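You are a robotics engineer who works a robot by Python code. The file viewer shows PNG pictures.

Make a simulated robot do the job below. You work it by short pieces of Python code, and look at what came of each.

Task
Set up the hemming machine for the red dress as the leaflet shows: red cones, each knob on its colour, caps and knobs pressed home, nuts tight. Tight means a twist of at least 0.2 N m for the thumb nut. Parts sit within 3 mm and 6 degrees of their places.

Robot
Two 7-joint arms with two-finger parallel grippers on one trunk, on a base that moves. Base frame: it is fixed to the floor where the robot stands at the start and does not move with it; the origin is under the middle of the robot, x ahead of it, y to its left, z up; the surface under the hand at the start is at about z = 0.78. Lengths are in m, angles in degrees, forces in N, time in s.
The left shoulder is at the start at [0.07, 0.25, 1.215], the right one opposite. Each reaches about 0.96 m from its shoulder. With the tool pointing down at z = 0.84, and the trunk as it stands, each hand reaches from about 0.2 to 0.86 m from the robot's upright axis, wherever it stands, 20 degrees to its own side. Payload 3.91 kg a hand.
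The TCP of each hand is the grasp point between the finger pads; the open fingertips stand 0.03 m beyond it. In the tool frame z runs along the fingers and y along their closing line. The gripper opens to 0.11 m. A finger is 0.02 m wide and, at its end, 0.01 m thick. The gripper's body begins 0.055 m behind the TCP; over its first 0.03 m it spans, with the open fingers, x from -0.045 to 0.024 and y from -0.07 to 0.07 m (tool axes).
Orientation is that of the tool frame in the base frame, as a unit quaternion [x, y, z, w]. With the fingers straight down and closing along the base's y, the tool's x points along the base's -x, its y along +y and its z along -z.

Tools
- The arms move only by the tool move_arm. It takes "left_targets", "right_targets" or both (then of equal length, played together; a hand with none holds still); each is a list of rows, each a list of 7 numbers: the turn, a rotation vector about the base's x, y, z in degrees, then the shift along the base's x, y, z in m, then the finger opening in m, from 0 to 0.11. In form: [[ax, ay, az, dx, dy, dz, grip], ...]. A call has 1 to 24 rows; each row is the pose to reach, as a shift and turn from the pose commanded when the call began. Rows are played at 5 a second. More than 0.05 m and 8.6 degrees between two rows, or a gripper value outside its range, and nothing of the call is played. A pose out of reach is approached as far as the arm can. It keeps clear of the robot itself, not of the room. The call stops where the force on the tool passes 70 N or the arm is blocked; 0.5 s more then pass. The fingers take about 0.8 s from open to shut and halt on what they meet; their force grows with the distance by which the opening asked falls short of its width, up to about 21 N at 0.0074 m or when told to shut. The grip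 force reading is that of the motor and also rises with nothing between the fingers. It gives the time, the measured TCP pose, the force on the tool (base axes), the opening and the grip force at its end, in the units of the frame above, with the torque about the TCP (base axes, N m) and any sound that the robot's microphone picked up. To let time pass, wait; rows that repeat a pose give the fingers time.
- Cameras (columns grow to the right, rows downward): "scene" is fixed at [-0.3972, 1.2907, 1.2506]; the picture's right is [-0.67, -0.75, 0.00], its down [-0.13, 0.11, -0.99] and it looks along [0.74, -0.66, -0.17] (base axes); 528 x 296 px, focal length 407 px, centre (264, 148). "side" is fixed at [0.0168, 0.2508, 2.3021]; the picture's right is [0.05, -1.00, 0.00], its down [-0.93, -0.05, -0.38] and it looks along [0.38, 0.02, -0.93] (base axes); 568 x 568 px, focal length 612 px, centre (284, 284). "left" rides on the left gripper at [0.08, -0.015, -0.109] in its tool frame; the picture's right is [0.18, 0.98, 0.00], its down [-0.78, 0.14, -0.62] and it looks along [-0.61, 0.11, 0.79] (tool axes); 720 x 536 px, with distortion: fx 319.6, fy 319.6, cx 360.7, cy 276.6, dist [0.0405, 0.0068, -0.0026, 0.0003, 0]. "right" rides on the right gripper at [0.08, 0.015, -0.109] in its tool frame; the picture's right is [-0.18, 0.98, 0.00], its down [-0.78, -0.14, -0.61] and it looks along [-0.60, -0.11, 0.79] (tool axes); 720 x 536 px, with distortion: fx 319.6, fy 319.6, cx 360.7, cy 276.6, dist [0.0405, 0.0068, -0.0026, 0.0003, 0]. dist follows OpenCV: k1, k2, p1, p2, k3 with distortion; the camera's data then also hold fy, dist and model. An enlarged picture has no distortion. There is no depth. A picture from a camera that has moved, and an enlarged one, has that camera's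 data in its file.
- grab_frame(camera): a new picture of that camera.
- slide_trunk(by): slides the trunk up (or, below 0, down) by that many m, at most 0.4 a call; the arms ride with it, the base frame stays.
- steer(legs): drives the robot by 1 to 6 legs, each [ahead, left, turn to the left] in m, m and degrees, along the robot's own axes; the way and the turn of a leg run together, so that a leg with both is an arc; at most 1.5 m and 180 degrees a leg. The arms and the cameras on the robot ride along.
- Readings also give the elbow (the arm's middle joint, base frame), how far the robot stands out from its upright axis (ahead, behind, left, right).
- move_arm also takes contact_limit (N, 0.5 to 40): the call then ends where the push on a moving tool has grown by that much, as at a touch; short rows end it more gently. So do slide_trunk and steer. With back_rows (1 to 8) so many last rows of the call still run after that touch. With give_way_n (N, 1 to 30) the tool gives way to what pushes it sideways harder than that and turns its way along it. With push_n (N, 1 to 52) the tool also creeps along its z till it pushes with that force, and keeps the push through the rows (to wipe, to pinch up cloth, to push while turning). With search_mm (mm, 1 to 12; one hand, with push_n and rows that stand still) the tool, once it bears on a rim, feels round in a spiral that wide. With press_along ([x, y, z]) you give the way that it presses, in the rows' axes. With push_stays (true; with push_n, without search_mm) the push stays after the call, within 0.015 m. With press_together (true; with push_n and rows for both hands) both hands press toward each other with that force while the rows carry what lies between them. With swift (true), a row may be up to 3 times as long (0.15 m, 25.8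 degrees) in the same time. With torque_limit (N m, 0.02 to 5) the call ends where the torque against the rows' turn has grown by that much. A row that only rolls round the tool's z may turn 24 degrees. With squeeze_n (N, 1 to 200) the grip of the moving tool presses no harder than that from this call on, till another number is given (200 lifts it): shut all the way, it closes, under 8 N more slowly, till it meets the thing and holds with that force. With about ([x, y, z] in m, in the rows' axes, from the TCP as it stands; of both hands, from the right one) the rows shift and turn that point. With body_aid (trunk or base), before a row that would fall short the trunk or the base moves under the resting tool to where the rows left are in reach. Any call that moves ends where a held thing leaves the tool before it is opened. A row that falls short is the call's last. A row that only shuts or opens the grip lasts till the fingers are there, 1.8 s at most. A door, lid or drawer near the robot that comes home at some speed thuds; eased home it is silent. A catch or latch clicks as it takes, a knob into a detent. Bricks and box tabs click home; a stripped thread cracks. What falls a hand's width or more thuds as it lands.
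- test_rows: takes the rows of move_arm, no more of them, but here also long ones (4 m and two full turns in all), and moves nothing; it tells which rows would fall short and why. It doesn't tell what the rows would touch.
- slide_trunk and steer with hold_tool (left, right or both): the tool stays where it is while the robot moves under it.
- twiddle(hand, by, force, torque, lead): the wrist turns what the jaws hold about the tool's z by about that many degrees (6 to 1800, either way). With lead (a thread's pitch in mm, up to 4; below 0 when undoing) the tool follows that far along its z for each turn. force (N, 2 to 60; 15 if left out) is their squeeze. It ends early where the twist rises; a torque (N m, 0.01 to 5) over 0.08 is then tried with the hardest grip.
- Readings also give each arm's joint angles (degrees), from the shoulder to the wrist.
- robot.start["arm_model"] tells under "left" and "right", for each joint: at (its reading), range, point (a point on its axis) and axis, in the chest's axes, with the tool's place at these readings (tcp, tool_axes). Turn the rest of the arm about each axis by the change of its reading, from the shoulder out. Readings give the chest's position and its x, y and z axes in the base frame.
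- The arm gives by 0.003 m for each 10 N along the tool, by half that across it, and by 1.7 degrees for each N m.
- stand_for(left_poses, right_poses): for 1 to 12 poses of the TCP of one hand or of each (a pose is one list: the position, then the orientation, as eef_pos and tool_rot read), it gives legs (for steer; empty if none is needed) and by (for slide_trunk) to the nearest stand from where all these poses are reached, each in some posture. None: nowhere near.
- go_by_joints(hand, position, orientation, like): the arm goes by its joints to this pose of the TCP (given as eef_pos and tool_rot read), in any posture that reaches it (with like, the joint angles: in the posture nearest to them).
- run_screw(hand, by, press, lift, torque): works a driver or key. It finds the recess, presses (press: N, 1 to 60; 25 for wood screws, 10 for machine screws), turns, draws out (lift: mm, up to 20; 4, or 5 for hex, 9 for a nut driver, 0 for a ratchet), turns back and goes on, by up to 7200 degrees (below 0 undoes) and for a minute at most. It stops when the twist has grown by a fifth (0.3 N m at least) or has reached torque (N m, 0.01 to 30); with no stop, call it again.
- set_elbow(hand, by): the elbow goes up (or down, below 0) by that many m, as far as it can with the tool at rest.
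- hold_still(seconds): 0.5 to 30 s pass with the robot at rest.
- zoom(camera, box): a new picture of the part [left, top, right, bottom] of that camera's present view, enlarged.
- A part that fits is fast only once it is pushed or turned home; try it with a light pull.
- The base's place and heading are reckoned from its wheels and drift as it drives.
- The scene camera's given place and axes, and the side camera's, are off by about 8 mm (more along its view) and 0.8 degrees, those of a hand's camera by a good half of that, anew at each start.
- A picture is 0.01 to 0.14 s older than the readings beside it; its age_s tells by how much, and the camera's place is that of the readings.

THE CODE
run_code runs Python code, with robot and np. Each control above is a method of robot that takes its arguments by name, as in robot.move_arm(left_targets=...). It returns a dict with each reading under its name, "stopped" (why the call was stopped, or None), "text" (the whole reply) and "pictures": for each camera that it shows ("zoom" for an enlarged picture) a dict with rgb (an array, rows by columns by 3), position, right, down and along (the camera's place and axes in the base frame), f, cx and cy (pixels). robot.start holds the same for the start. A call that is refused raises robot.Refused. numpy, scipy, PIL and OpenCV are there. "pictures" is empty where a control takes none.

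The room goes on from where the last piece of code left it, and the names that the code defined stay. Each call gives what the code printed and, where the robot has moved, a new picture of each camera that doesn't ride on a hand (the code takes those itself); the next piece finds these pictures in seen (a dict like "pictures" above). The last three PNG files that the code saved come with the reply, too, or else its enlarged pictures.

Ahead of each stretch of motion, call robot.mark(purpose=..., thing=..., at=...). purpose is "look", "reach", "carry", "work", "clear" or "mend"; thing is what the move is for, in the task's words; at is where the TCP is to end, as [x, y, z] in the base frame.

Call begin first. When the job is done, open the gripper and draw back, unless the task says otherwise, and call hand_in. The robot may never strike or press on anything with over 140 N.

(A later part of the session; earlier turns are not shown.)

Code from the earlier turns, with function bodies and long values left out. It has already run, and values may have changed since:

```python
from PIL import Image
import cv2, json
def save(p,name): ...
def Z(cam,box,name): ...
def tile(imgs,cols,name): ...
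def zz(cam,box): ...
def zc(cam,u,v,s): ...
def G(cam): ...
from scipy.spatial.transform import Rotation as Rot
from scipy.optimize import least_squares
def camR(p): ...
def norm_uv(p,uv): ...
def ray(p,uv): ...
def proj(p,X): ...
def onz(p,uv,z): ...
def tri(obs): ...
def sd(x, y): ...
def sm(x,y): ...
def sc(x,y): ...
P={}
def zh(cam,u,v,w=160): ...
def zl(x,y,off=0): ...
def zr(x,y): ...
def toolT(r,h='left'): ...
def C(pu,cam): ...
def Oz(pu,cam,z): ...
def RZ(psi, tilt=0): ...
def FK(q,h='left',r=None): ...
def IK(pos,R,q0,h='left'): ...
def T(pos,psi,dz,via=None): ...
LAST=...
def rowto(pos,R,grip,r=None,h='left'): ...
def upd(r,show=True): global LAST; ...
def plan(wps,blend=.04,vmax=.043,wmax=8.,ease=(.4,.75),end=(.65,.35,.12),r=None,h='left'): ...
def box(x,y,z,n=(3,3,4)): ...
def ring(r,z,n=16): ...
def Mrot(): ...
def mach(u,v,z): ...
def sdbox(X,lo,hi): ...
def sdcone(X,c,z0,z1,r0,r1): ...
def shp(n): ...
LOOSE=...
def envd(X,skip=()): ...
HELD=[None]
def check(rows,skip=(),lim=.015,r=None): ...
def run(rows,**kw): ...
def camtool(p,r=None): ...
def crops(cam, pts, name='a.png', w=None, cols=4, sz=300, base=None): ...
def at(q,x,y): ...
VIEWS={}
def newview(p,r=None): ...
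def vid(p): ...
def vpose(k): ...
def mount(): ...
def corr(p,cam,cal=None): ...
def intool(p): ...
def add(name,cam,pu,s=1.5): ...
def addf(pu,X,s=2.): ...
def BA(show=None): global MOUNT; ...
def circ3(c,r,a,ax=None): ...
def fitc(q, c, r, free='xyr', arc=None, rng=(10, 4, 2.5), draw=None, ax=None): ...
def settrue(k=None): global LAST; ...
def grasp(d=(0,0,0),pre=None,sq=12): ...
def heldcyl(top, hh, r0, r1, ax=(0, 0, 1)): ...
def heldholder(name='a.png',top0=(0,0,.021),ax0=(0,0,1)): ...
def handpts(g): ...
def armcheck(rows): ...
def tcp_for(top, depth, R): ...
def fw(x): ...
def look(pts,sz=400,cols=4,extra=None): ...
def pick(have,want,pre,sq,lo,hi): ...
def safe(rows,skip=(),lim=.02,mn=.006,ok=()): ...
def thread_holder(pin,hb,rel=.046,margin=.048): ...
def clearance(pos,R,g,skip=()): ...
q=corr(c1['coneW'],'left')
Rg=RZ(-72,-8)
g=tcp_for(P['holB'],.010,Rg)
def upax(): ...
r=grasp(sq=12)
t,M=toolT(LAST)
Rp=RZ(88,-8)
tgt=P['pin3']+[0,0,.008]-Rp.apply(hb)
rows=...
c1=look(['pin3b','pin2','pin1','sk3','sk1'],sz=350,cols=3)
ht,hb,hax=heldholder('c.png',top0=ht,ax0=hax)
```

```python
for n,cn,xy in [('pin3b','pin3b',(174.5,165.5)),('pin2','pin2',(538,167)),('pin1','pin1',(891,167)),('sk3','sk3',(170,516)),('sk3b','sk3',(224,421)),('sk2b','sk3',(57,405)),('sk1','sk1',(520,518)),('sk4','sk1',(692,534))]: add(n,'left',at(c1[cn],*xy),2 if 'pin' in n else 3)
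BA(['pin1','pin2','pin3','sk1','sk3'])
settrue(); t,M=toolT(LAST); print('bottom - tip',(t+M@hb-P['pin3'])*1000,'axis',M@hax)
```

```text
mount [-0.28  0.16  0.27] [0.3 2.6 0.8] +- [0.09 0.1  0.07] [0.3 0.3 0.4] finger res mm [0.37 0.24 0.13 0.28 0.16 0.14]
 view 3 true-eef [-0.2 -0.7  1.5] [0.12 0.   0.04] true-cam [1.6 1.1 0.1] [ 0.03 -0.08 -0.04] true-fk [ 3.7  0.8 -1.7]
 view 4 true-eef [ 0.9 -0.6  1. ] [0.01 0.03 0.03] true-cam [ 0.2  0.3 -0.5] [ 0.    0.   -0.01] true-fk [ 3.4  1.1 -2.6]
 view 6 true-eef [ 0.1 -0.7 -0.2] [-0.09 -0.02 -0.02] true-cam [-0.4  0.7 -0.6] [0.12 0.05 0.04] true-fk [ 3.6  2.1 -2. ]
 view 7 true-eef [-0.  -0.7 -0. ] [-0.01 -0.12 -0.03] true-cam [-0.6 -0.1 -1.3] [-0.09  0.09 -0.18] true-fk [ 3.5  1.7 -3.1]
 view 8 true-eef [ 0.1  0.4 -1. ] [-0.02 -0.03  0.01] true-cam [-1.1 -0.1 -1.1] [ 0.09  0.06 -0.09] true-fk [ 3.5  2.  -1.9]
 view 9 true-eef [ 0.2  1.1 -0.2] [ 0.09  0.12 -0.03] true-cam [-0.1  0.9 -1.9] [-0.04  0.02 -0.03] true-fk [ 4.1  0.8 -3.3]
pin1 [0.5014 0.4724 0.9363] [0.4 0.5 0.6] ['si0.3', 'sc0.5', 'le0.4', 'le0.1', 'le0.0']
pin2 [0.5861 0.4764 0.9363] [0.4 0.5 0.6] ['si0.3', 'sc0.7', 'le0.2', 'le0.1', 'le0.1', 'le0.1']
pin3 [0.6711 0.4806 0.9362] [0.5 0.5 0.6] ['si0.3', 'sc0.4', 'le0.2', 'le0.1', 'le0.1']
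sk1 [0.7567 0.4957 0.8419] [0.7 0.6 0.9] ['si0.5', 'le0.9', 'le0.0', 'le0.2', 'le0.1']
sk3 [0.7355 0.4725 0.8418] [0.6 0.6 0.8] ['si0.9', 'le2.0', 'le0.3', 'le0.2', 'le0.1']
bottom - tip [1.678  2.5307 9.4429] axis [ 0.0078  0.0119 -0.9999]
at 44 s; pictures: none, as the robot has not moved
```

```python
def aligned(target,hb,hax,gain=1.):
    # turn and shift that put the held point hb on target with the held axis plumb
    t,M=toolT(LAST); a=M@hax; w=np.cross(a,[0,0,-1.])*gain; Rn=Rot.from_rotvec(w).as_matrix()@M
    return np.degrees(w),np.array(target)-Rn@hb-t
def thread_holder(pin,hb,hax,rel=.046,margin=.047):
    settrue(); t,M=toolT(LAST); w,e=aligned(P[pin],hb,hax); print('correct',w,e*1000)
    r=run([[*w,e[0],e[1],e[2]+z,0] for z in(.006,.003,-.001,-.008,-.018)],contact_limit=5)
    assert r['stopped'] is None
    dz=P[pin][2]-margin-(t[2]+e[2]-.018); u=np.cumsum([.7,1,1,1,.6,.2]); u/=u[-1]
    r=run([[0,0,0,0,0,dz*s,0] for s in u])
    assert np.linalg.norm(r['left_ft_force'])<8
    robot.mark(purpose='clear',thing='cone holder',at=r['left_eef_pos'])
    run([[0,0,0,0,0,0,rel]]); HELD[0]=None; LOOSE['hol'+pin[-1]]=np.r_[P[pin][:2],.842]
thread_holder('pin3',hb,hax)
save(G('left'),'a.png')
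```

```text
correct [-0.6837  0.4488  0.    ] [-1.2411 -1.8651 -9.3978]
t 45.5 stop None pos [0.6708 0.4761 0.9731] psi 87.7 z [-0.     0.138 -0.99 ] gap 0.031 gf 11.9 F [1.8, 2.4, 0.3] M [0.15, -0.05, -0.02] elb [0.32 0.56 1.17] q [ 77.  54. -77.  76.  74. -93. 109.]
    left joints allow a turn about the tool's z of: [280.0, -60.0]
t 47.1 stop None pos [0.6701 0.4767 0.8872] psi 87.8 z [-0.004  0.137 -0.991] gap 0.0309 gf 12.4 F [-0.5, 4.9, 1.6] M [0.23, 0.02, 0.02] elb [0.31 0.55 1.13] q [ 69.  52. -78.  73.  72. -85. 108.]
    left joints allow a turn about the tool's z of: [280.0, -60.0]
t 48.6 stop None pos [0.67   0.477  0.8874] psi 87.8 z [-0.004  0.137 -0.991] gap 0.0459 gf 0.0 F [-0.2, 0.3, -0.4] M [-0.02, 0.0, 0.01] elb [0.31 0.55 1.13] q [ 69.  52. -78.  73.  72. -85. 108.]
    left joints allow a turn about the tool's z of: [280.0, -60.0]
at 49 s; pictures: scene, side, a.png
```

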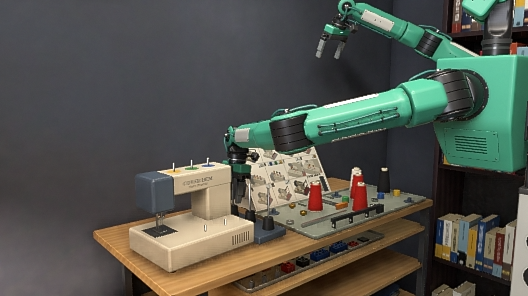

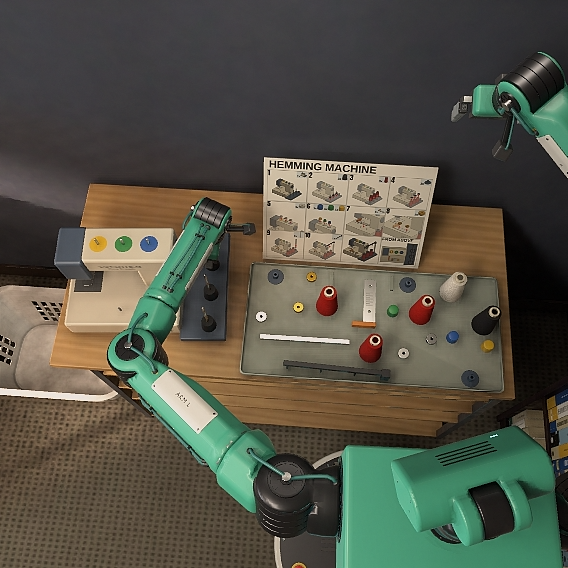

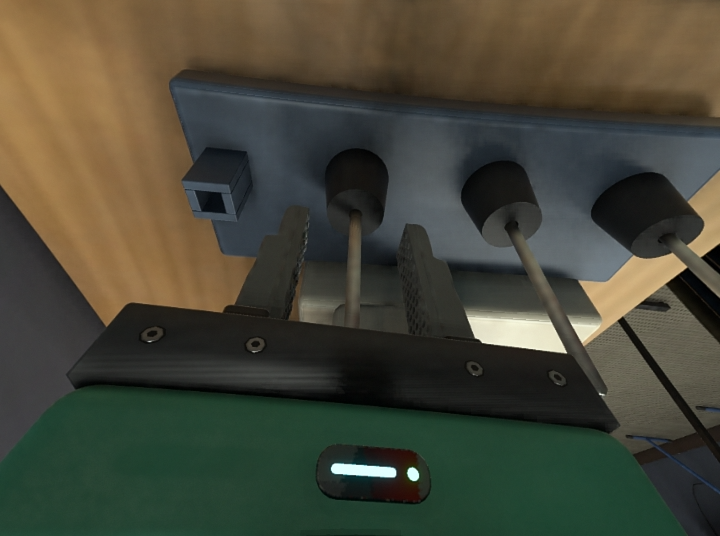

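```python
def reach_top(n,psi,depth,gap,leave,high=None,tilt=0,thing='',go=True,over=.06,skip=()):
    # leave: waypoints that take the hand out of where it is
    t,M=toolT(LAST); Rg=RZ(psi,tilt); g=tcp_for(P[n],depth,Rg); last=leave[-1][0]
    dirn=(last-g)*[1,1,0]; L=np.linalg.norm(dirn); dirn/=L
    wps=list(leave)+[(np.r_[(g+dirn*min(.07,L/3))[:2],high or g[2]+over+.02],Rg,gap,.05),(g+[0,0,over],Rg,gap,.03),(g,)]
    rows=plan(wps); safe(rows,skip=[n,*skip],mn=.004); armcheck(rows)
    if go: robot.mark(purpose='reach',thing=thing,at=g.tolist()); run(rows)
    return rows
def heldcone(name='a.png',top0=(0,0,.005)):
    u,v=proj(intool(G('left')),np.array(top0)+[0,0,.04])[0]; p=zh('left',u,v,260); q=intool(p); d=p['rgb'].copy()
    a,e1,_=fitc(q,top0,.0123,'xy',rng=(14,6,3))
    a,e1,_=fitc(q,a[:3],.0123,'xyz',draw=d,arc=[(70,290)],rng=(4,2.5))
    b,e2,_=fitc(q,a[:3]+[0,0,.101],.0293,'xy',arc=[(-75,75)],draw=d,rng=(12,5,3))
    Image.fromarray(d).save(name); ax=b[:3]-a[:3]; ax/=np.linalg.norm(ax)
    print('top',a,e1,'bottom',b,e2,'axis',ax); return a[:3],b[:3],ax
t,M=toolT(LAST)
rows=reach_top('coneA',90,.025,.062,[(t+[0,-.002,.025],None,None,.015),(t+[-.01,-.07,.07],None,.062,.04)],thing='first red cone',over=.05)
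t,M=toolT(LAST); save(G('left'),'b.png'); ct,cb,cax=heldcone(top0=M.T@(P['coneA']-t))
```

```text
12 rows; close: {'finger-pin3': (18.8, 0), 'body-wheel': (15.1, 0), 'body-pin3': (8.2, 0)}
arm (np.float64(0.064), 'wheel', 0) ik err 0.0 q [ 66.  38. -78. 101.  71. -90. 150.] elbow [0.37 0.48 1.09]
t 51.4 stop None pos [0.5751 0.1701 0.8962] psi 90.0 z [ 0.006 -0.003 -1.   ] gap 0.0622 gf 0.1 F [0.0, 0.8, 0.0] M [0.0, 0.01, 0.0] elb [0.37 0.48 1.09] q [ 66.  38. -78. 101.  71. -90. 150.]
    left joints allow a turn about the tool's z of: [320.0, -20.0]
top [-0.0049  0.0004  0.0111  0.0123] 0.49 bottom [-0.0033  0.0005  0.1121  0.0293] 0.3 axis [0.0156 0.0018 0.9999]
at 51 s; pictures: scene, side, b.png, a.png
```

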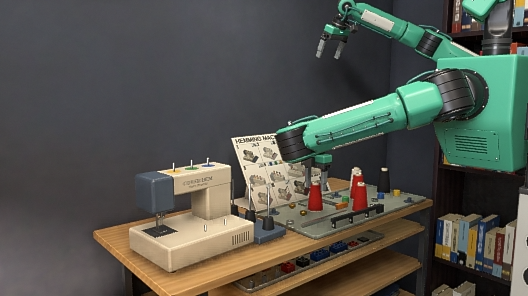

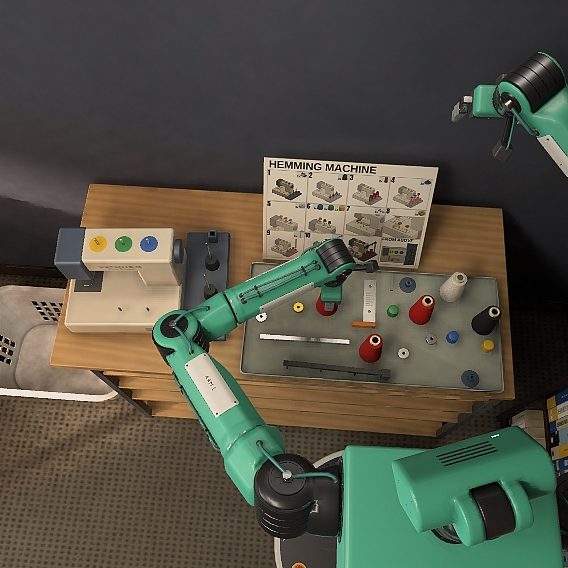

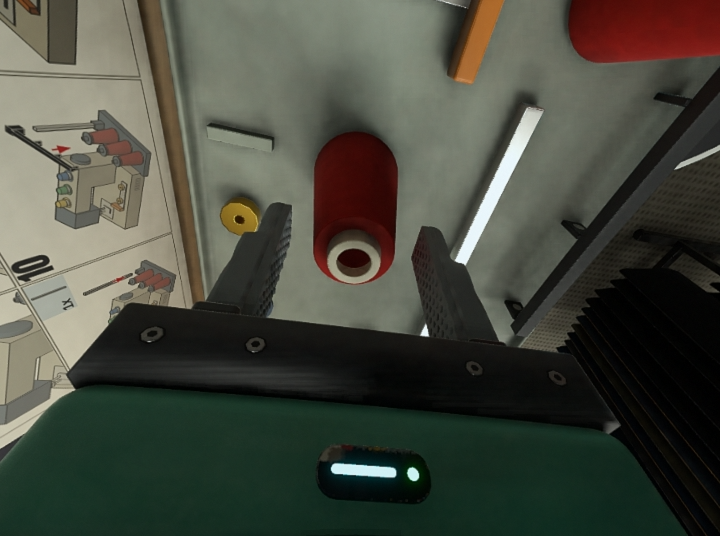

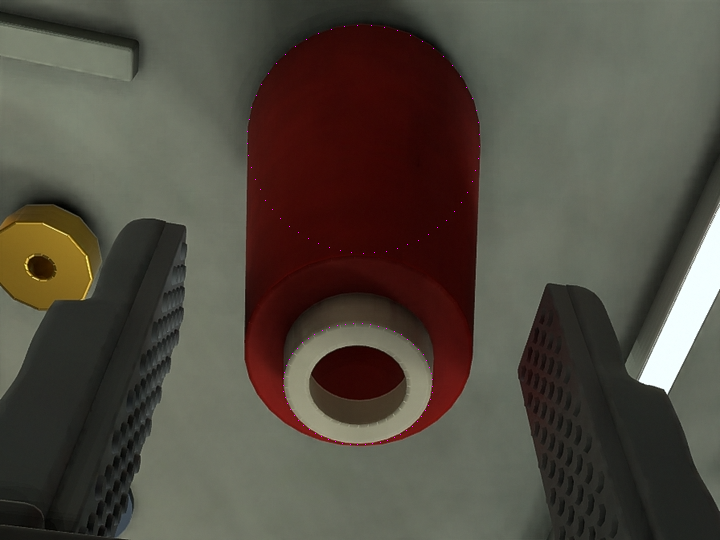

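```python
def heldcone(name='a.png',top0=(0,0,.005)):
    u,v=proj(intool(G('left')),np.array(top0)+[0,0,.04])[0]; p=zh('left',u,v,260); q=intool(p); d=p['rgb'].copy()
    a,e1,_=fitc(q,top0,.0119,'xy',rng=(14,6,3),arc=[(60,300)])
    a,e1,_=fitc(q,a[:3],.0119,'xyr',draw=d,arc=[(60,300)],rng=(4,2.5))
    b,e2,_=fitc(q,a[:3]+[0,0,.102],.029,'xyr',arc=[(-80,80)],draw=d,rng=(12,5,3))
    Image.fromarray(d).save(name); ax=b[:3]-a[:3]; ax/=np.linalg.norm(ax)
    print('top',a,e1,'bottom',b,e2,'axis',ax); return a[:3],b[:3],ax
ct,cb,cax=heldcone(top0=M.T@(P['coneA']-t))
def carry_cone(n,pin,ct,via=(),thing=''):
    pick(ct,[0,0,ct[2]],.054,15,.036,.048); LOOSE.pop(n); zt=ct[2]
    HELD[0]=heldcyl([0,0,zt],.107,.029,.019)
    t,M=toolT(LAST); top=P[pin]+[0,0,zt+.107]
    rows=plan([(t+[0,0,.05],None,None,.035)]+list(via)+[(top+[-.005,-.05,.03],RZ(90),None,.05),(top+[0,0,.03],None,None,.02),(top+[0,0,-.04],)])
    safe(rows,ok=[pin]); armcheck(rows)
    robot.mark(purpose='carry',thing=thing,at=[*P[pin][:2],.806+.107+zt]); run(rows)
carry_cone('coneA','pin3',ct,thing='first red cone')
c1=look(['pin2','pin1','sk3'],sz=350,cols=3)
ct,cb,cax=heldcone('c.png',top0=[0,0,ct[2]])
```

```text
top [-0.0013 -0.0002  0.0062  0.0118] 0.23 bottom [-0.0017  0.0003  0.1082  0.0287] 0.25 axis [-0.0044  0.0048  1.    ]
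t 53.4 stop None pos [0.5746 0.174  0.8969] psi 90.0 z [ 0.004 -0.004 -1.   ] gap 0.0406 gf 12.5 F [1.2, -0.4, 3.0] M [-0.02, -0.1, -0.02] elb [0.37 0.49 1.1 ] q [ 66.  38. -78. 101.  71. -90. 150.]
    left joints allow a turn about the tool's z of: [320.0, -20.0]
14 rows; close: {'held-tray': (6.6, 0)}
arm (np.float64(0.133), 'pin1', 0) ik err 0.0 q [ 76.  55. -71.  74.  80. -95. 107.] elbow [0.31 0.57 1.17]
t 57.2 stop None pos [0.672  0.4804 1.0097] psi 90.1 z [ 0.003 -0.003 -1.   ] gap 0.0406 gf 12.6 F [0.4, -0.2, -0.7] M [-0.02, -0.06, 0.02] elb [0.31 0.57 1.17] q [ 77.  55. -71.  74.  81. -96. 107.]
    left joints allow a turn about the tool's z of: [270.0, -60.0]
top [-0.0002 -0.      0.0062  0.0118] 0.25 bottom [-0.0008  0.0002  0.1082  0.0286] 0.33 axis [-0.0055  0.0027  1.    ]
at 57 s; pictures: scene, side, a.png, b.png, c.png
```

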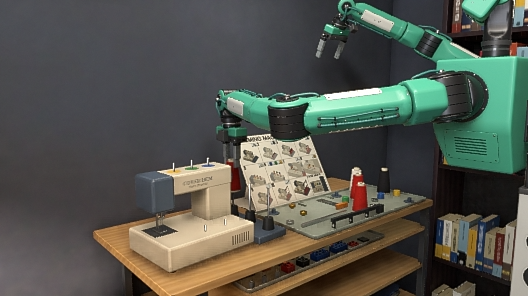

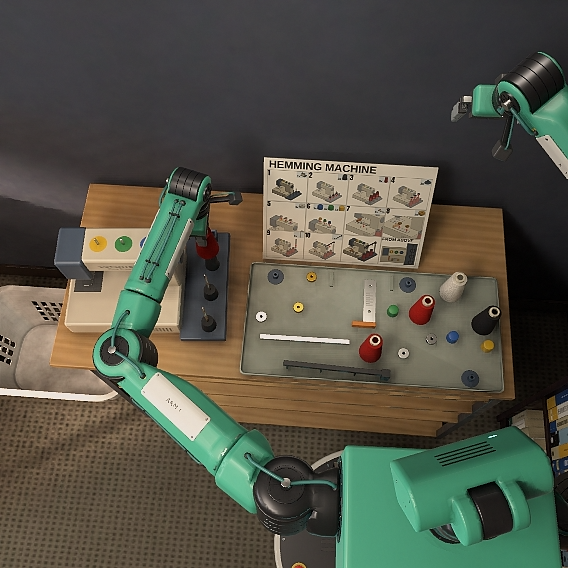

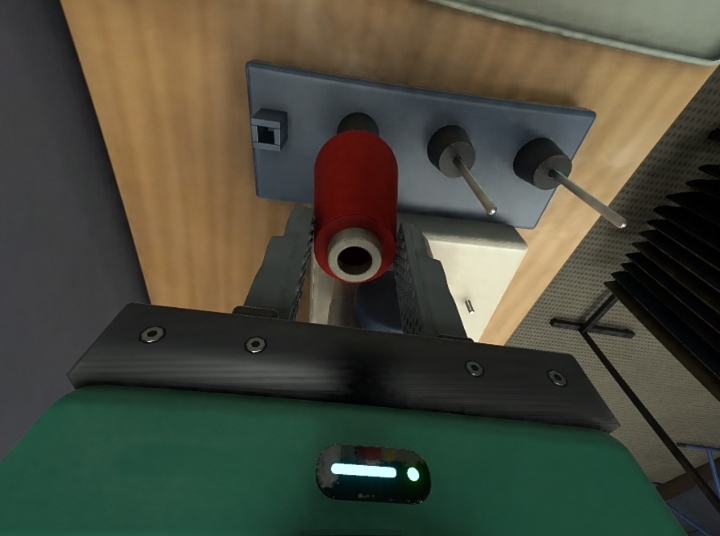

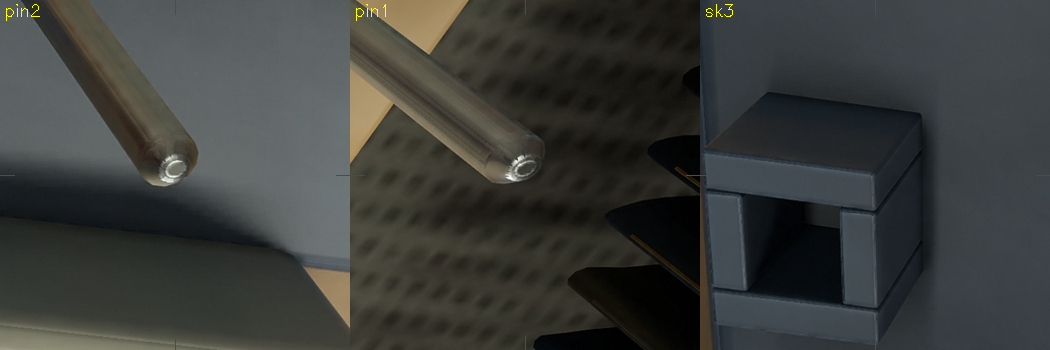

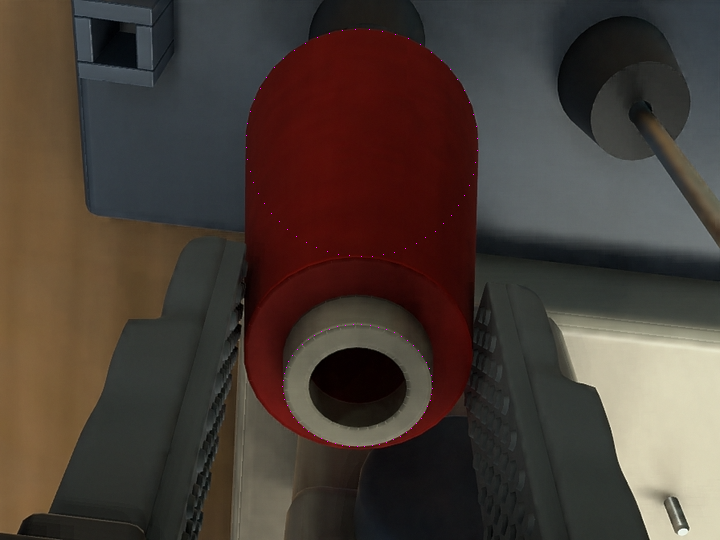

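```python
def pnp(obs,quiet=False):
    # obs: [(point or name,(picture,uv),sigma px)]; fits only this view's pose
    k=vid(obs[0][1][0]); v=VIEWS[k]; mt,mR=mount()
    X=np.array([P[o[0]] if isinstance(o[0],str) else o[0] for o in obs]); un=np.array([norm_uv(*o[1])[0] for o in obs]); w=np.array([o[1][0]['f']/o[2] for o in obs])
    def e(d):
        R=Rot.from_rotvec(d[:3])*v['R']; c=(R*mR).inv().apply(X-(v['t']+d[3:]+R.apply(mt))); return c[:,:2]/c[:,2:]-un,c[:,2]
    s=least_squares(lambda d:np.r_[(e(d)[0]*w[:,None]).ravel(),d[:3]/np.radians(.12),d[3:]/.0008],np.zeros(6),x_scale=1e-3,loss='soft_l1',f_scale=2)
    v['d']=s.x; r,z=e(s.x); print('pnp',np.degrees(s.x[:3]).round(2),(s.x[3:]*1000).round(1),'res mm',(np.linalg.norm(r,axis=1)*z*1000).round(2)); settrue(k)
def seat_cone(pin,ct,cb,cax):
    t,M=toolT(LAST); bot=ct+cax*.107; w,e=aligned(np.r_[P[pin][:2],.806],bot,cax,.7); print(w,e*1000)
    z=e[2]+.012; u=np.cumsum([.6,1,1,1,.7,.3]); u/=u[-1]
    r=run([[*(w*min(1,2*s)),e[0]*min(1,2*s),e[1]*min(1,2*s),z*s,0] for s in u]); assert np.linalg.norm(r['left_ft_force'])<5
    r=run([[0,0,0,0,0,-.003*k,0] for k in range(1,7)],contact_limit=3)
    t,M=toolT(LAST); print('cone top z',(t+M@ct)[2])
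    return (t+M@ct)[2]
pnp([('pin2',at(c1['pin2'],175,168.5),2),('pin1',at(c1['pin1'],526,168),2),('sk3',at(c1['sk3'],874,174),3),('sk3b',at(c1['sk3'],921,114),3),('sk1',at(c1['sk3'],716,327),3)])
seat_cone('pin3',ct,cb,cax)
save(G('left'),'a.png'); c2=crops('scene',{'cone':P['pin3']-[0,0,.05]},'b.png',sz=290)
```

```text
pnp [-0.03  0.01 -0.12] [-0.   0.3  0.3] res mm [0.1  0.03 0.07 0.09 0.42]
[-0.0823 -0.0124 -0.    ] [ -1.1305  -0.058  -91.7204]
t 58.8 stop None pos [0.6707 0.4797 0.9287] psi 90.1 z [ 0.003 -0.003 -1.   ] gap 0.0406 gf 12.9 F [-0.6, 0.3, -0.7] M [0.01, -0.01, -0.02] elb [0.31 0.56 1.14] q [ 70.  54. -72.  72.  79. -88. 107.]
    left joints allow a turn about the tool's z of: [270.0, -60.0]
t 60.3 stop stopped in row 5 (left hand): the force on the tool changed by as much as was asked; the commanded pose now lies on the row's line, as far along as the tool got pos [0.672  0.4783 0.9211] psi 90.1 z [ 0.001 -0.001 -1.   ] gap 0.0406 gf 12.9 F [-0.9, 0.0, -1.1] M [0.05, 0.05, 0.04] elb [0.31 0.56 1.14] q [ 69.  54. -72.  72.  78. -87. 106.]
    left joints allow a turn about the tool's z of: [270.0, -60.0] | stopped in row 5 (left hand): the force on the tool changed by as much as was asked; the commanded pose now lies on the row's line, as far along as the tool got
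cone top z 0.9149365744010451
at 60 s; pictures: scene, side, a.png, b.png
```

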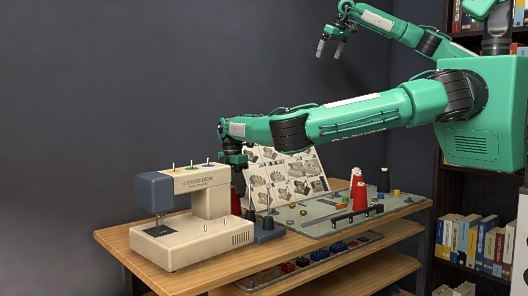

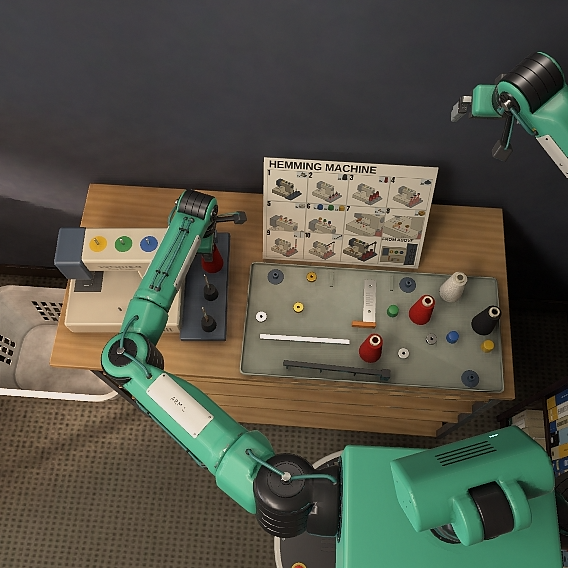

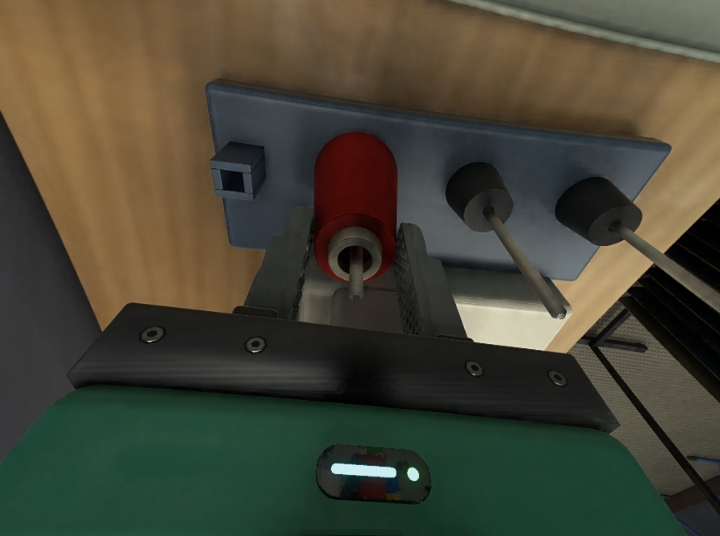

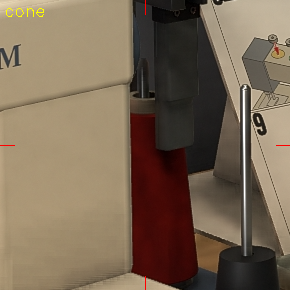

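```python
def release(gap,thing):
    robot.mark(purpose='clear',thing=thing,at=list(LAST['left_eef_pos'])); HELD[0]=None; return run([[0,0,0,0,0,0,gap]])
release(.058,'first red cone')
t,M=toolT(LAST); ct,cb,cax=heldcone('c.png',top0=[0,0,.007])
LOOSE['cone3']=np.r_[P['pin3'][:2],.9135]
rows=reach_top('coneB',88,.025,.062,[(t+[0,0,.03],None,None,.02),(t+[-.01,-.07,.065],None,.062,.04)],thing='second red cone',over=.05,skip=['cone3'])
t,M=toolT(LAST); ct,cb,cax=heldcone(top0=M.T@(P['coneB']-t))
c3=crops('side',{'cone':LOOSE['cone3']},'b.png',sz=400)
print(fitc(corr(c3['cone'],'side'),LOOSE['cone3'],.0118,'xy'),P['pin3'])
```

```text
t 61.5 stop None pos [0.6717 0.4786 0.9233] psi 90.1 z [ 0.    -0.003 -1.   ] gap 0.0578 gf 0.0 F [-0.2, -0.3, 0.3] M [0.01, -0.01, -0.02] elb [0.31 0.57 1.14] q [ 69.  54. -72.  72.  78. -87. 106.]
    left joints allow a turn about the tool's z of: [270.0, -60.0]
top [-0.0019 -0.0001  0.007   0.0119] 0.32 bottom [-0.0024 -0.0002  0.109   0.0287] 0.3 axis [-0.0049 -0.001   1.    ]
18 rows; close: {'body-wheel': (6.1, 0)}
arm (np.float64(0.081), 'column', 0) ik err 0.0 q [ 69.   7. -82.  84.  68. -93. 163.] elbow [0.44 0.28 1.08]
t 66.0 stop None pos [ 0.5658 -0.0703  0.8923] psi 87.7 z [ 0.003 -0.    -1.   ] gap 0.0618 gf 0.1 F [-0.3, 0.0, 0.4] M [0.04, -0.01, 0.01] elb [0.44 0.28 1.07] q [ 68.   7. -81.  84.  67. -93. 162.]
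    left joints allow a turn about the tool's z of: [330.0, -10.0]
top [-0.0009  0.0011  0.0024  0.0119] 0.25 bottom [-0.0005  0.0013  0.1044  0.0286] 0.3 axis [0.0045 0.0014 1.    ]
(array([0.6685, 0.4822, 0.9135, 0.0118]), 0.81, 78) [0.6711 0.4806 0.9362]
at 66 s; pictures: scene, side, c.png, a.png, b.png
```

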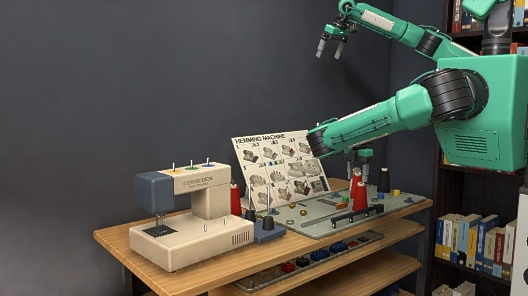

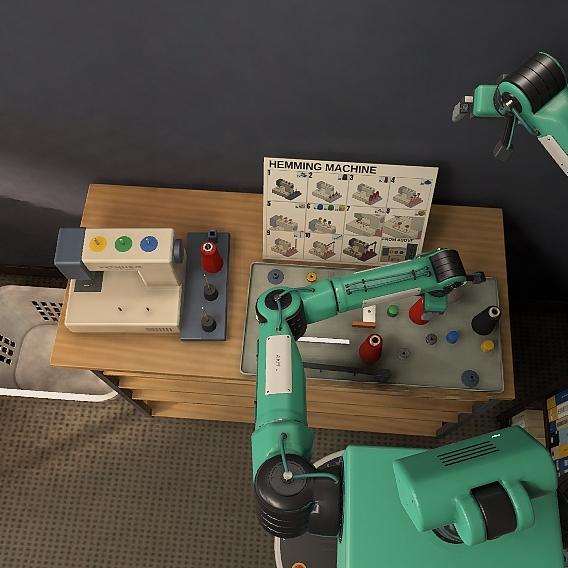

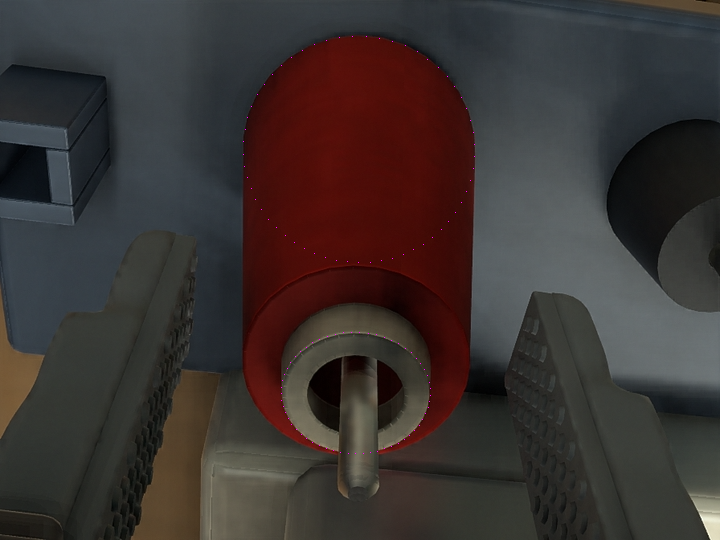

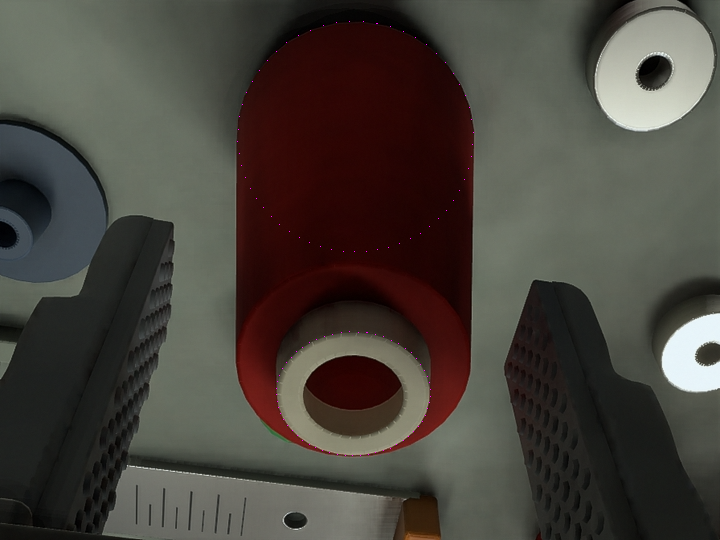

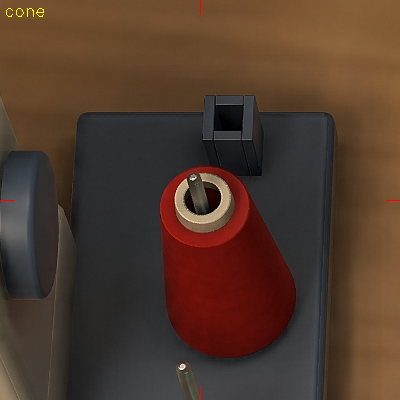

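```python
def conecheck(pin,name='a.png'):
    c=np.r_[P[pin][:2],.9135]; a=crops('side',{'c':c-[0,0,.04]},name,sz=280)['c']; b=crops('scene',{'c':c-[0,0,.045]},name,sz=280)['c']; ims=[]
    for p,cam in((a,'side'),(b,'scene')):
        q=corr(p,cam); d=np.array(Image.fromarray(p['rgb']).resize((840,840),Image.BICUBIC))
        for r_,z in((.0118,.9135),(.0287,.8115),(.0012,.9363)):
            for u,v in proj(q,circ3([*c[:2],z],r_,np.linspace(0,6.28,28))): cv2.circle(d,(int(u*3),int(v*3)),1,(0,255,0),-1)
        ims.append(d)
    tile(ims,2,name)
conecheck('pin3')
```

```text
at 66 s; pictures: a.png
```

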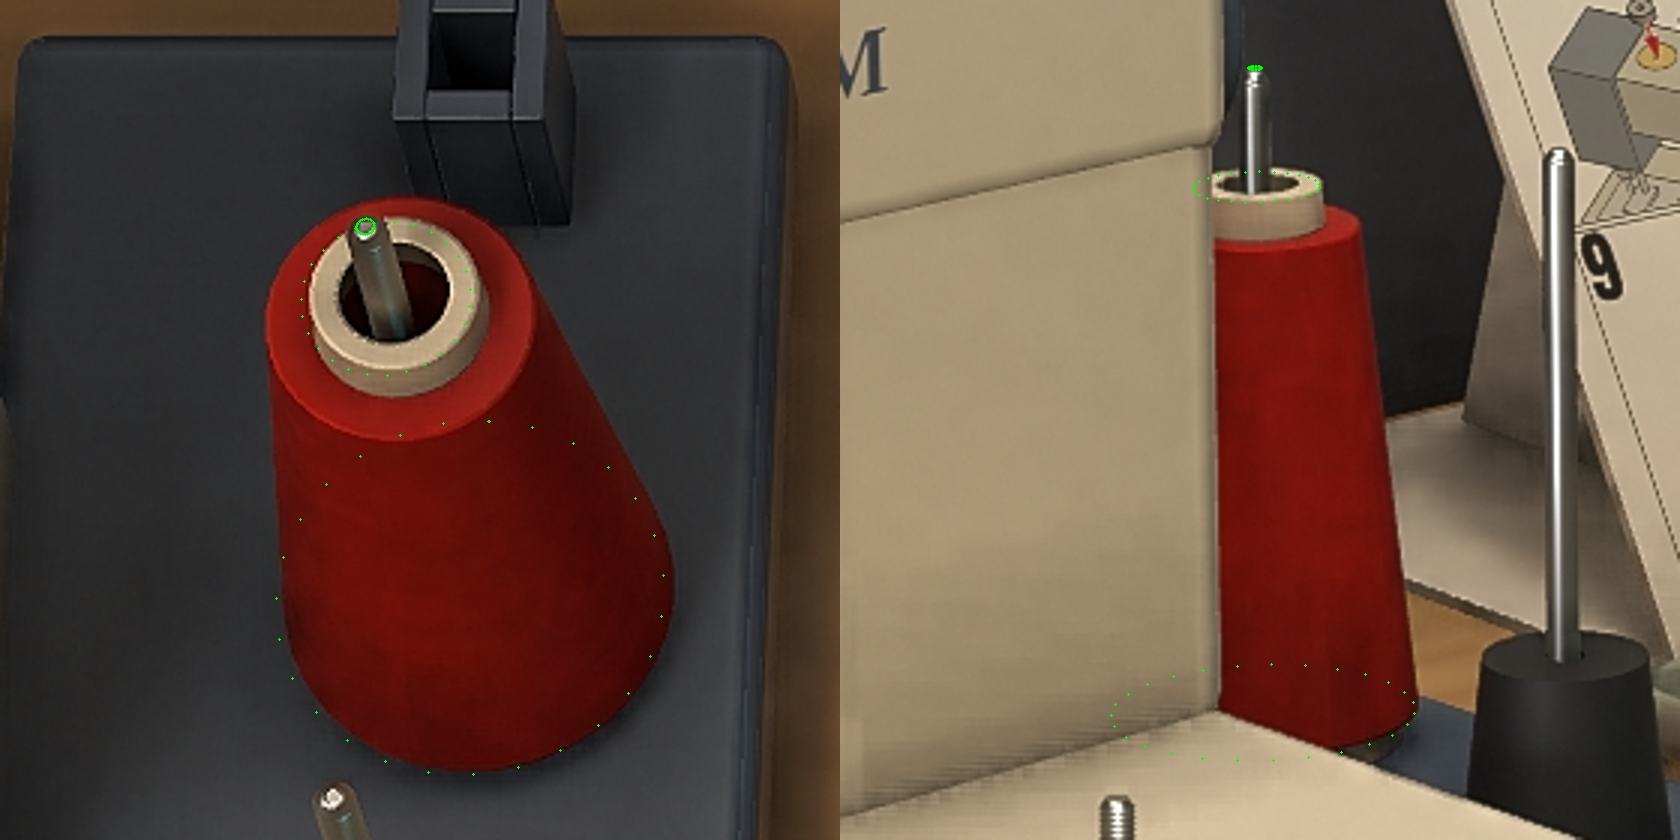

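```python
carry_cone('coneB','pin2',ct,via=[(np.array([.57,.10,1.0]),None,None,.1)],thing='second red cone')
c1=look(['pin3','pin1','sk2'],sz=350,cols=3)
ct,cb,cax=heldcone('c.png',top0=[0,0,ct[2]])
```

```text
t 67.1 stop None pos [ 0.5626 -0.0684  0.8922] psi 87.6 z [-0.001 -0.001 -1.   ] gap 0.0416 gf 14.4 F [-1.4, -0.7, 0.1] M [0.0, 0.02, -0.01] elb [0.44 0.28 1.07] q [ 68.   8. -81.  84.  67. -93. 162.]
    left joints allow a turn about the tool's z of: [330.0, -10.0]
19 rows; close: {'held-tray': (5.9, 0)}
arm (np.float64(0.145), 'coneC', 0) ik err 0.0 q [ 69.  67. -66.  93.  82. -95. 114.] elbow [0.24 0.61 1.17]
t 72.0 stop None pos [0.5859 0.4765 1.0057] psi 90.1 z [ 0.006  0.003 -1.   ] gap 0.0416 gf 13.4 F [-0.7, -1.0, -0.7] M [0.03, 0.0, 0.02] elb [0.24 0.61 1.17] q [ 69.  67. -66.  93.  82. -95. 115.]
    left joints allow a turn about the tool's z of: [280.0, -60.0]
top [0.0011 0.0002 0.0024 0.0119] 0.39 bottom [ 0.0012 -0.      0.1044  0.0287] 0.28 axis [ 0.0002 -0.0023  1.    ]
at 72 s; pictures: scene, side, a.png, b.png, c.png
```

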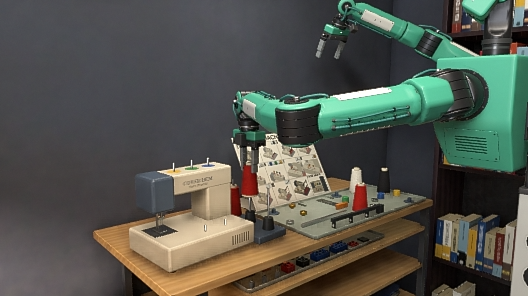

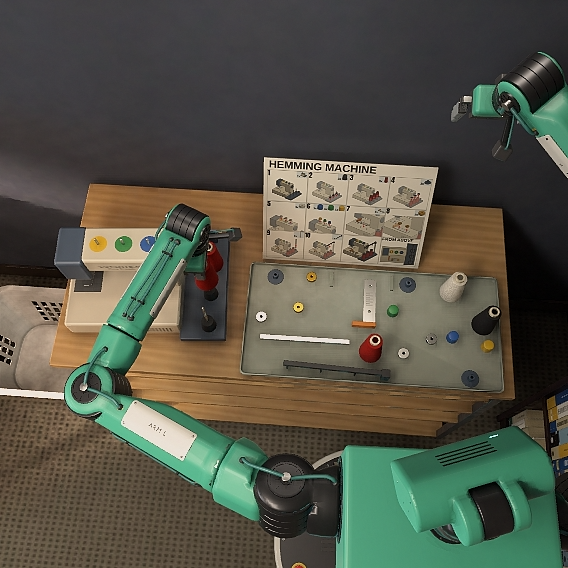

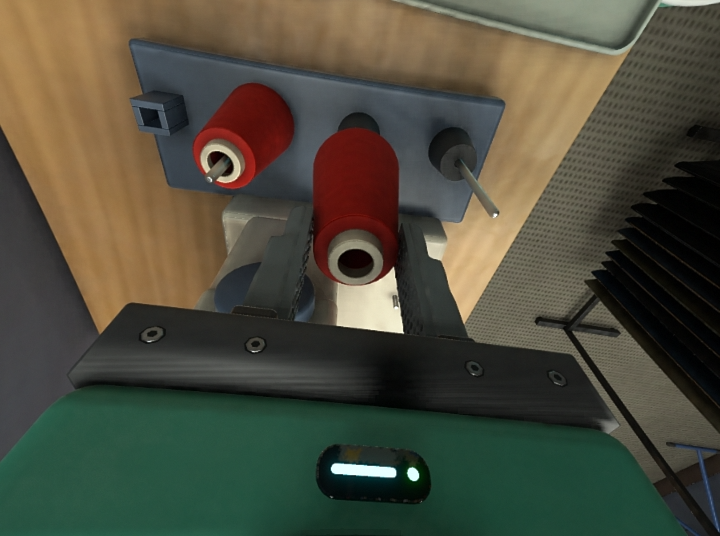

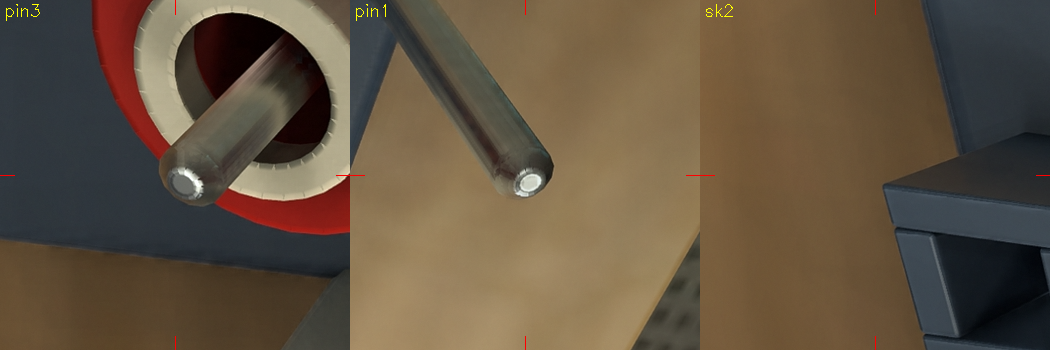

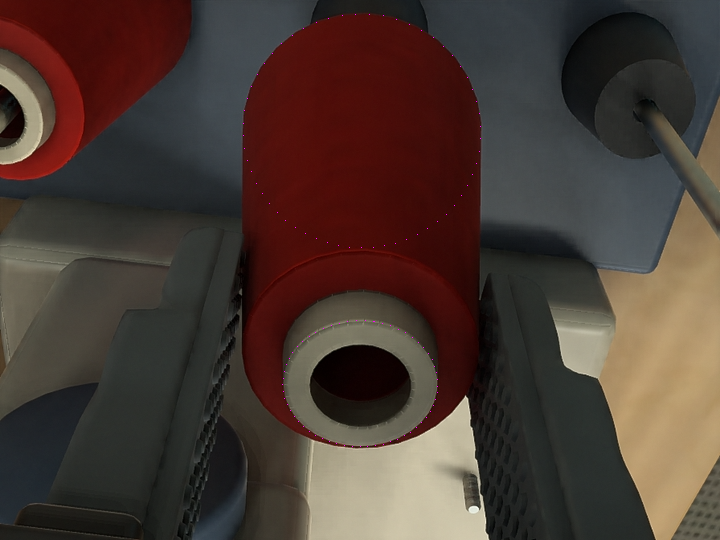

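```python
pnp([('pin3',at(c1['pin3'],183,184),2),('pin1',at(c1['pin1'],531,182),2),('sk2',at(c1['sk2'],883,186),3),('sk2b',at(c1['sk2'],1026,132),3)])
z=seat_cone('pin2',ct,cb,cax); assert z<.918
release(.058,'second red cone'); LOOSE['cone2']=np.r_[P['pin2'][:2],.9135]; t,M=toolT(LAST)
rows=reach_top('coneC',78,.025,.062,[(t+[0,0,.03],None,None,.02),(t+[-.01,-.07,.065],None,.062,.04)],thing='third red cone',over=.05,skip=['cone2'])
t,M=toolT(LAST); ct,cb,cax=heldcone('b.png',top0=M.T@(P['coneC']-t)); conecheck('pin2')
```

```text
pnp [-0.05 -0.03 -0.06] [ 0.7 -0.5 -0.3] res mm [0.02 0.04 0.21 0.02]
[-0.0742  0.3378  0.    ] [ -0.9587   1.2824 -90.8807]
t 73.6 stop None pos [0.5848 0.4771 0.9275] psi 90.0 z [-0.006  0.    -1.   ] gap 0.0416 gf 13.6 F [0.2, -0.4, -1.9] M [-0.01, -0.01, -0.02] elb [0.24 0.61 1.15] q [ 64.  66. -70.  91.  80. -87. 114.]
    left joints allow a turn about the tool's z of: [280.0, -60.0]
t 75.2 stop stopped in row 6 (left hand): the force on the tool changed by as much as was asked; the commanded pose now lies on the row's line, as far along as the tool got pos [0.5849 0.4766 0.9161] psi 90.0 z [-0.003  0.    -1.   ] gap 0.0416 gf 13.7 F [0.3, 0.3, -1.5] M [0.09, -0.04, -0.02] elb [0.24 0.61 1.14] q [ 63.  66. -70.  91.  79. -86. 114.]
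    left joints allow a turn about the tool's z of: [280.0, -60.0] | stopped in row 6 (left hand): the force on the tool changed by as much as was asked; the commanded pose now lies on the row's line, as far along as the tool got
cone top z 0.9137419000797867
t 75.9 stop None pos [0.5839 0.4754 0.9163] psi 90.0 z [-0.003  0.    -1.   ] gap 0.0577 gf 0.0 F [-0.5, -0.2, -0.2] M [0.01, 0.01, -0.02] elb [0.24 0.61 1.14] q [ 63.  66. -70.  91.  79. -86. 114.]
    left joints allow a turn about the tool's z of: [280.0, -60.0]
15 rows; close: {'body-wheel': (7.0, 0)}
arm (np.float64(0.083), 'column', 0) ik err 0.0 q [ 63.  29. -81. 115.  67. -96. 161.] elbow [0.39 0.42 1.06]
t 80.0 stop None pos [0.4579 0.0589 0.8962] psi 78.4 z [-0.007 -0.001 -1.   ] gap 0.0627 gf 0.1 F [-0.1, -1.3, 0.9] M [0.0, 0.0, 0.02] elb [0.39 0.43 1.06] q [ 63.  28. -80. 115.  67. -96. 161.]
    left joints allow a turn about the tool's z of: [340.0, -20.0]
top [-0.0004  0.0025  0.0062  0.012 ] 0.2 bottom [-0.0001  0.002   0.1082  0.0288] 0.5 axis [ 0.0024 -0.0047  1.    ]
at 80 s; pictures: scene, side, b.png, a.png
```

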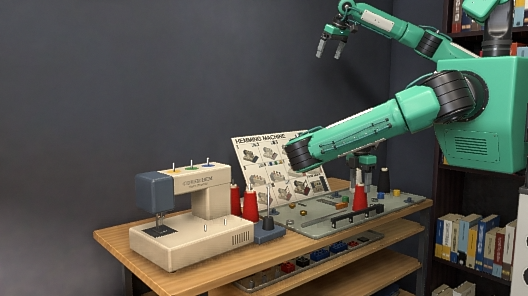

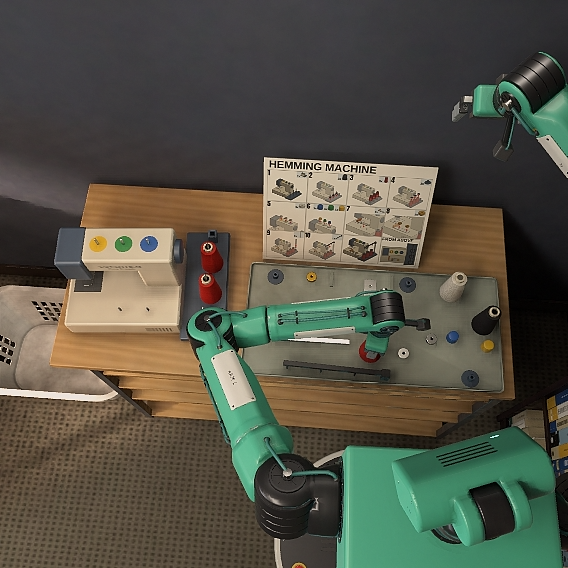

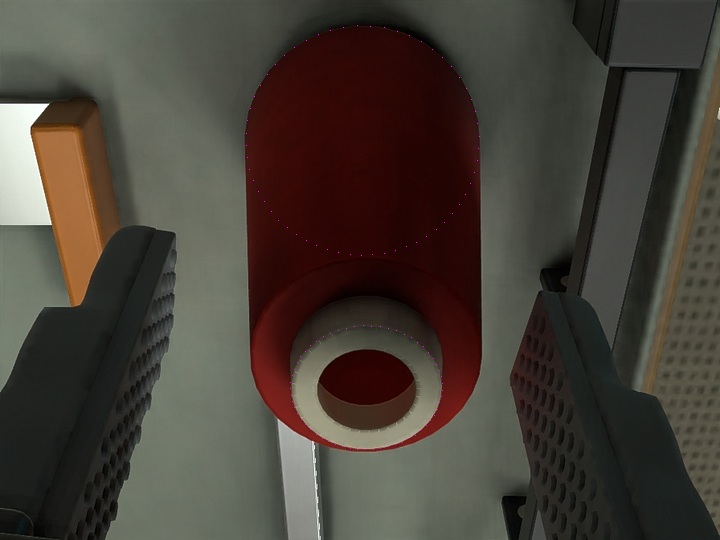

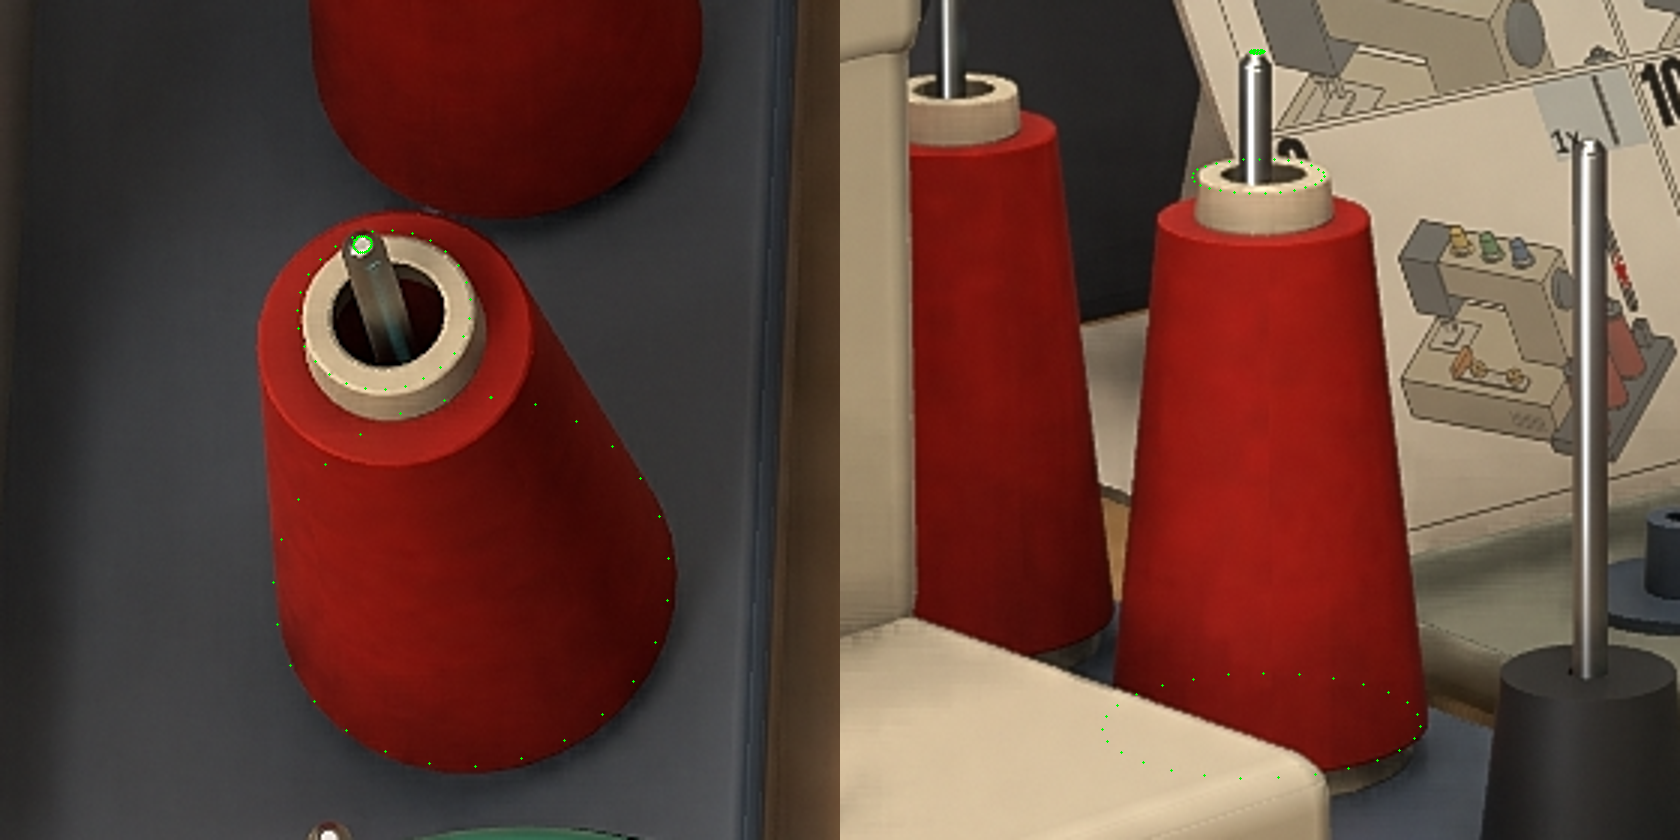

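```python
W0=G('left'); vid(W0); W1=zh('left',480,100,200); W2=zh('left',560,250,260); tile([W0['rgb'],W1['rgb'],W2['rgb']],2,'d.png')
carry_cone('coneC','pin1',ct,via=[(np.array([.465,.19,1.0]),RZ(82),None,.1)],thing='third red cone')
c1=look(['pin3','pin2'],sz=350,cols=3)
ct,cb,cax=heldcone('c.png',top0=[0,0,ct[2]])
Image.open('d.png').save('a.png')
```

```text
t 81.1 stop None pos [0.4563 0.0615 0.8956] psi 78.4 z [-0.003  0.003 -1.   ] gap 0.0411 gf 13.3 F [-0.2, -0.2, 0.3] M [0.05, 0.0, -0.02] elb [0.39 0.42 1.05] q [ 63.  29. -80. 115.  67. -96. 162.]
    left joints allow a turn about the tool's z of: [340.0, -20.0]
16 rows; close: {'held-tarm': (8.2, 0), 'held-tray': (5.3, 0)}
arm (np.float64(0.109), 'pin1', 0) ik err 0.0 q [ 66.  78. -65. 109.  86. -93. 119.] elbow [0.17 0.64 1.18]
t 85.4 stop None pos [0.4997 0.4708 1.0101] psi 90.0 z [ 0.    -0.003 -1.   ] gap 0.0411 gf 13.5 F [1.0, -0.4, -0.3] M [-0.01, 0.0, -0.01] elb [0.17 0.64 1.18] q [ 64.  78. -63. 109.  86. -93. 120.]
    left joints allow a turn about the tool's z of: [290.0, -50.0]
top [-0.0001  0.0004  0.0062  0.012 ] 0.25 bottom [ 0.0005 -0.0001  0.1082  0.0288] 0.42 axis [ 0.006  -0.0046  1.    ]
at 85 s; pictures: scene, side, b.png, c.png, a.png
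```

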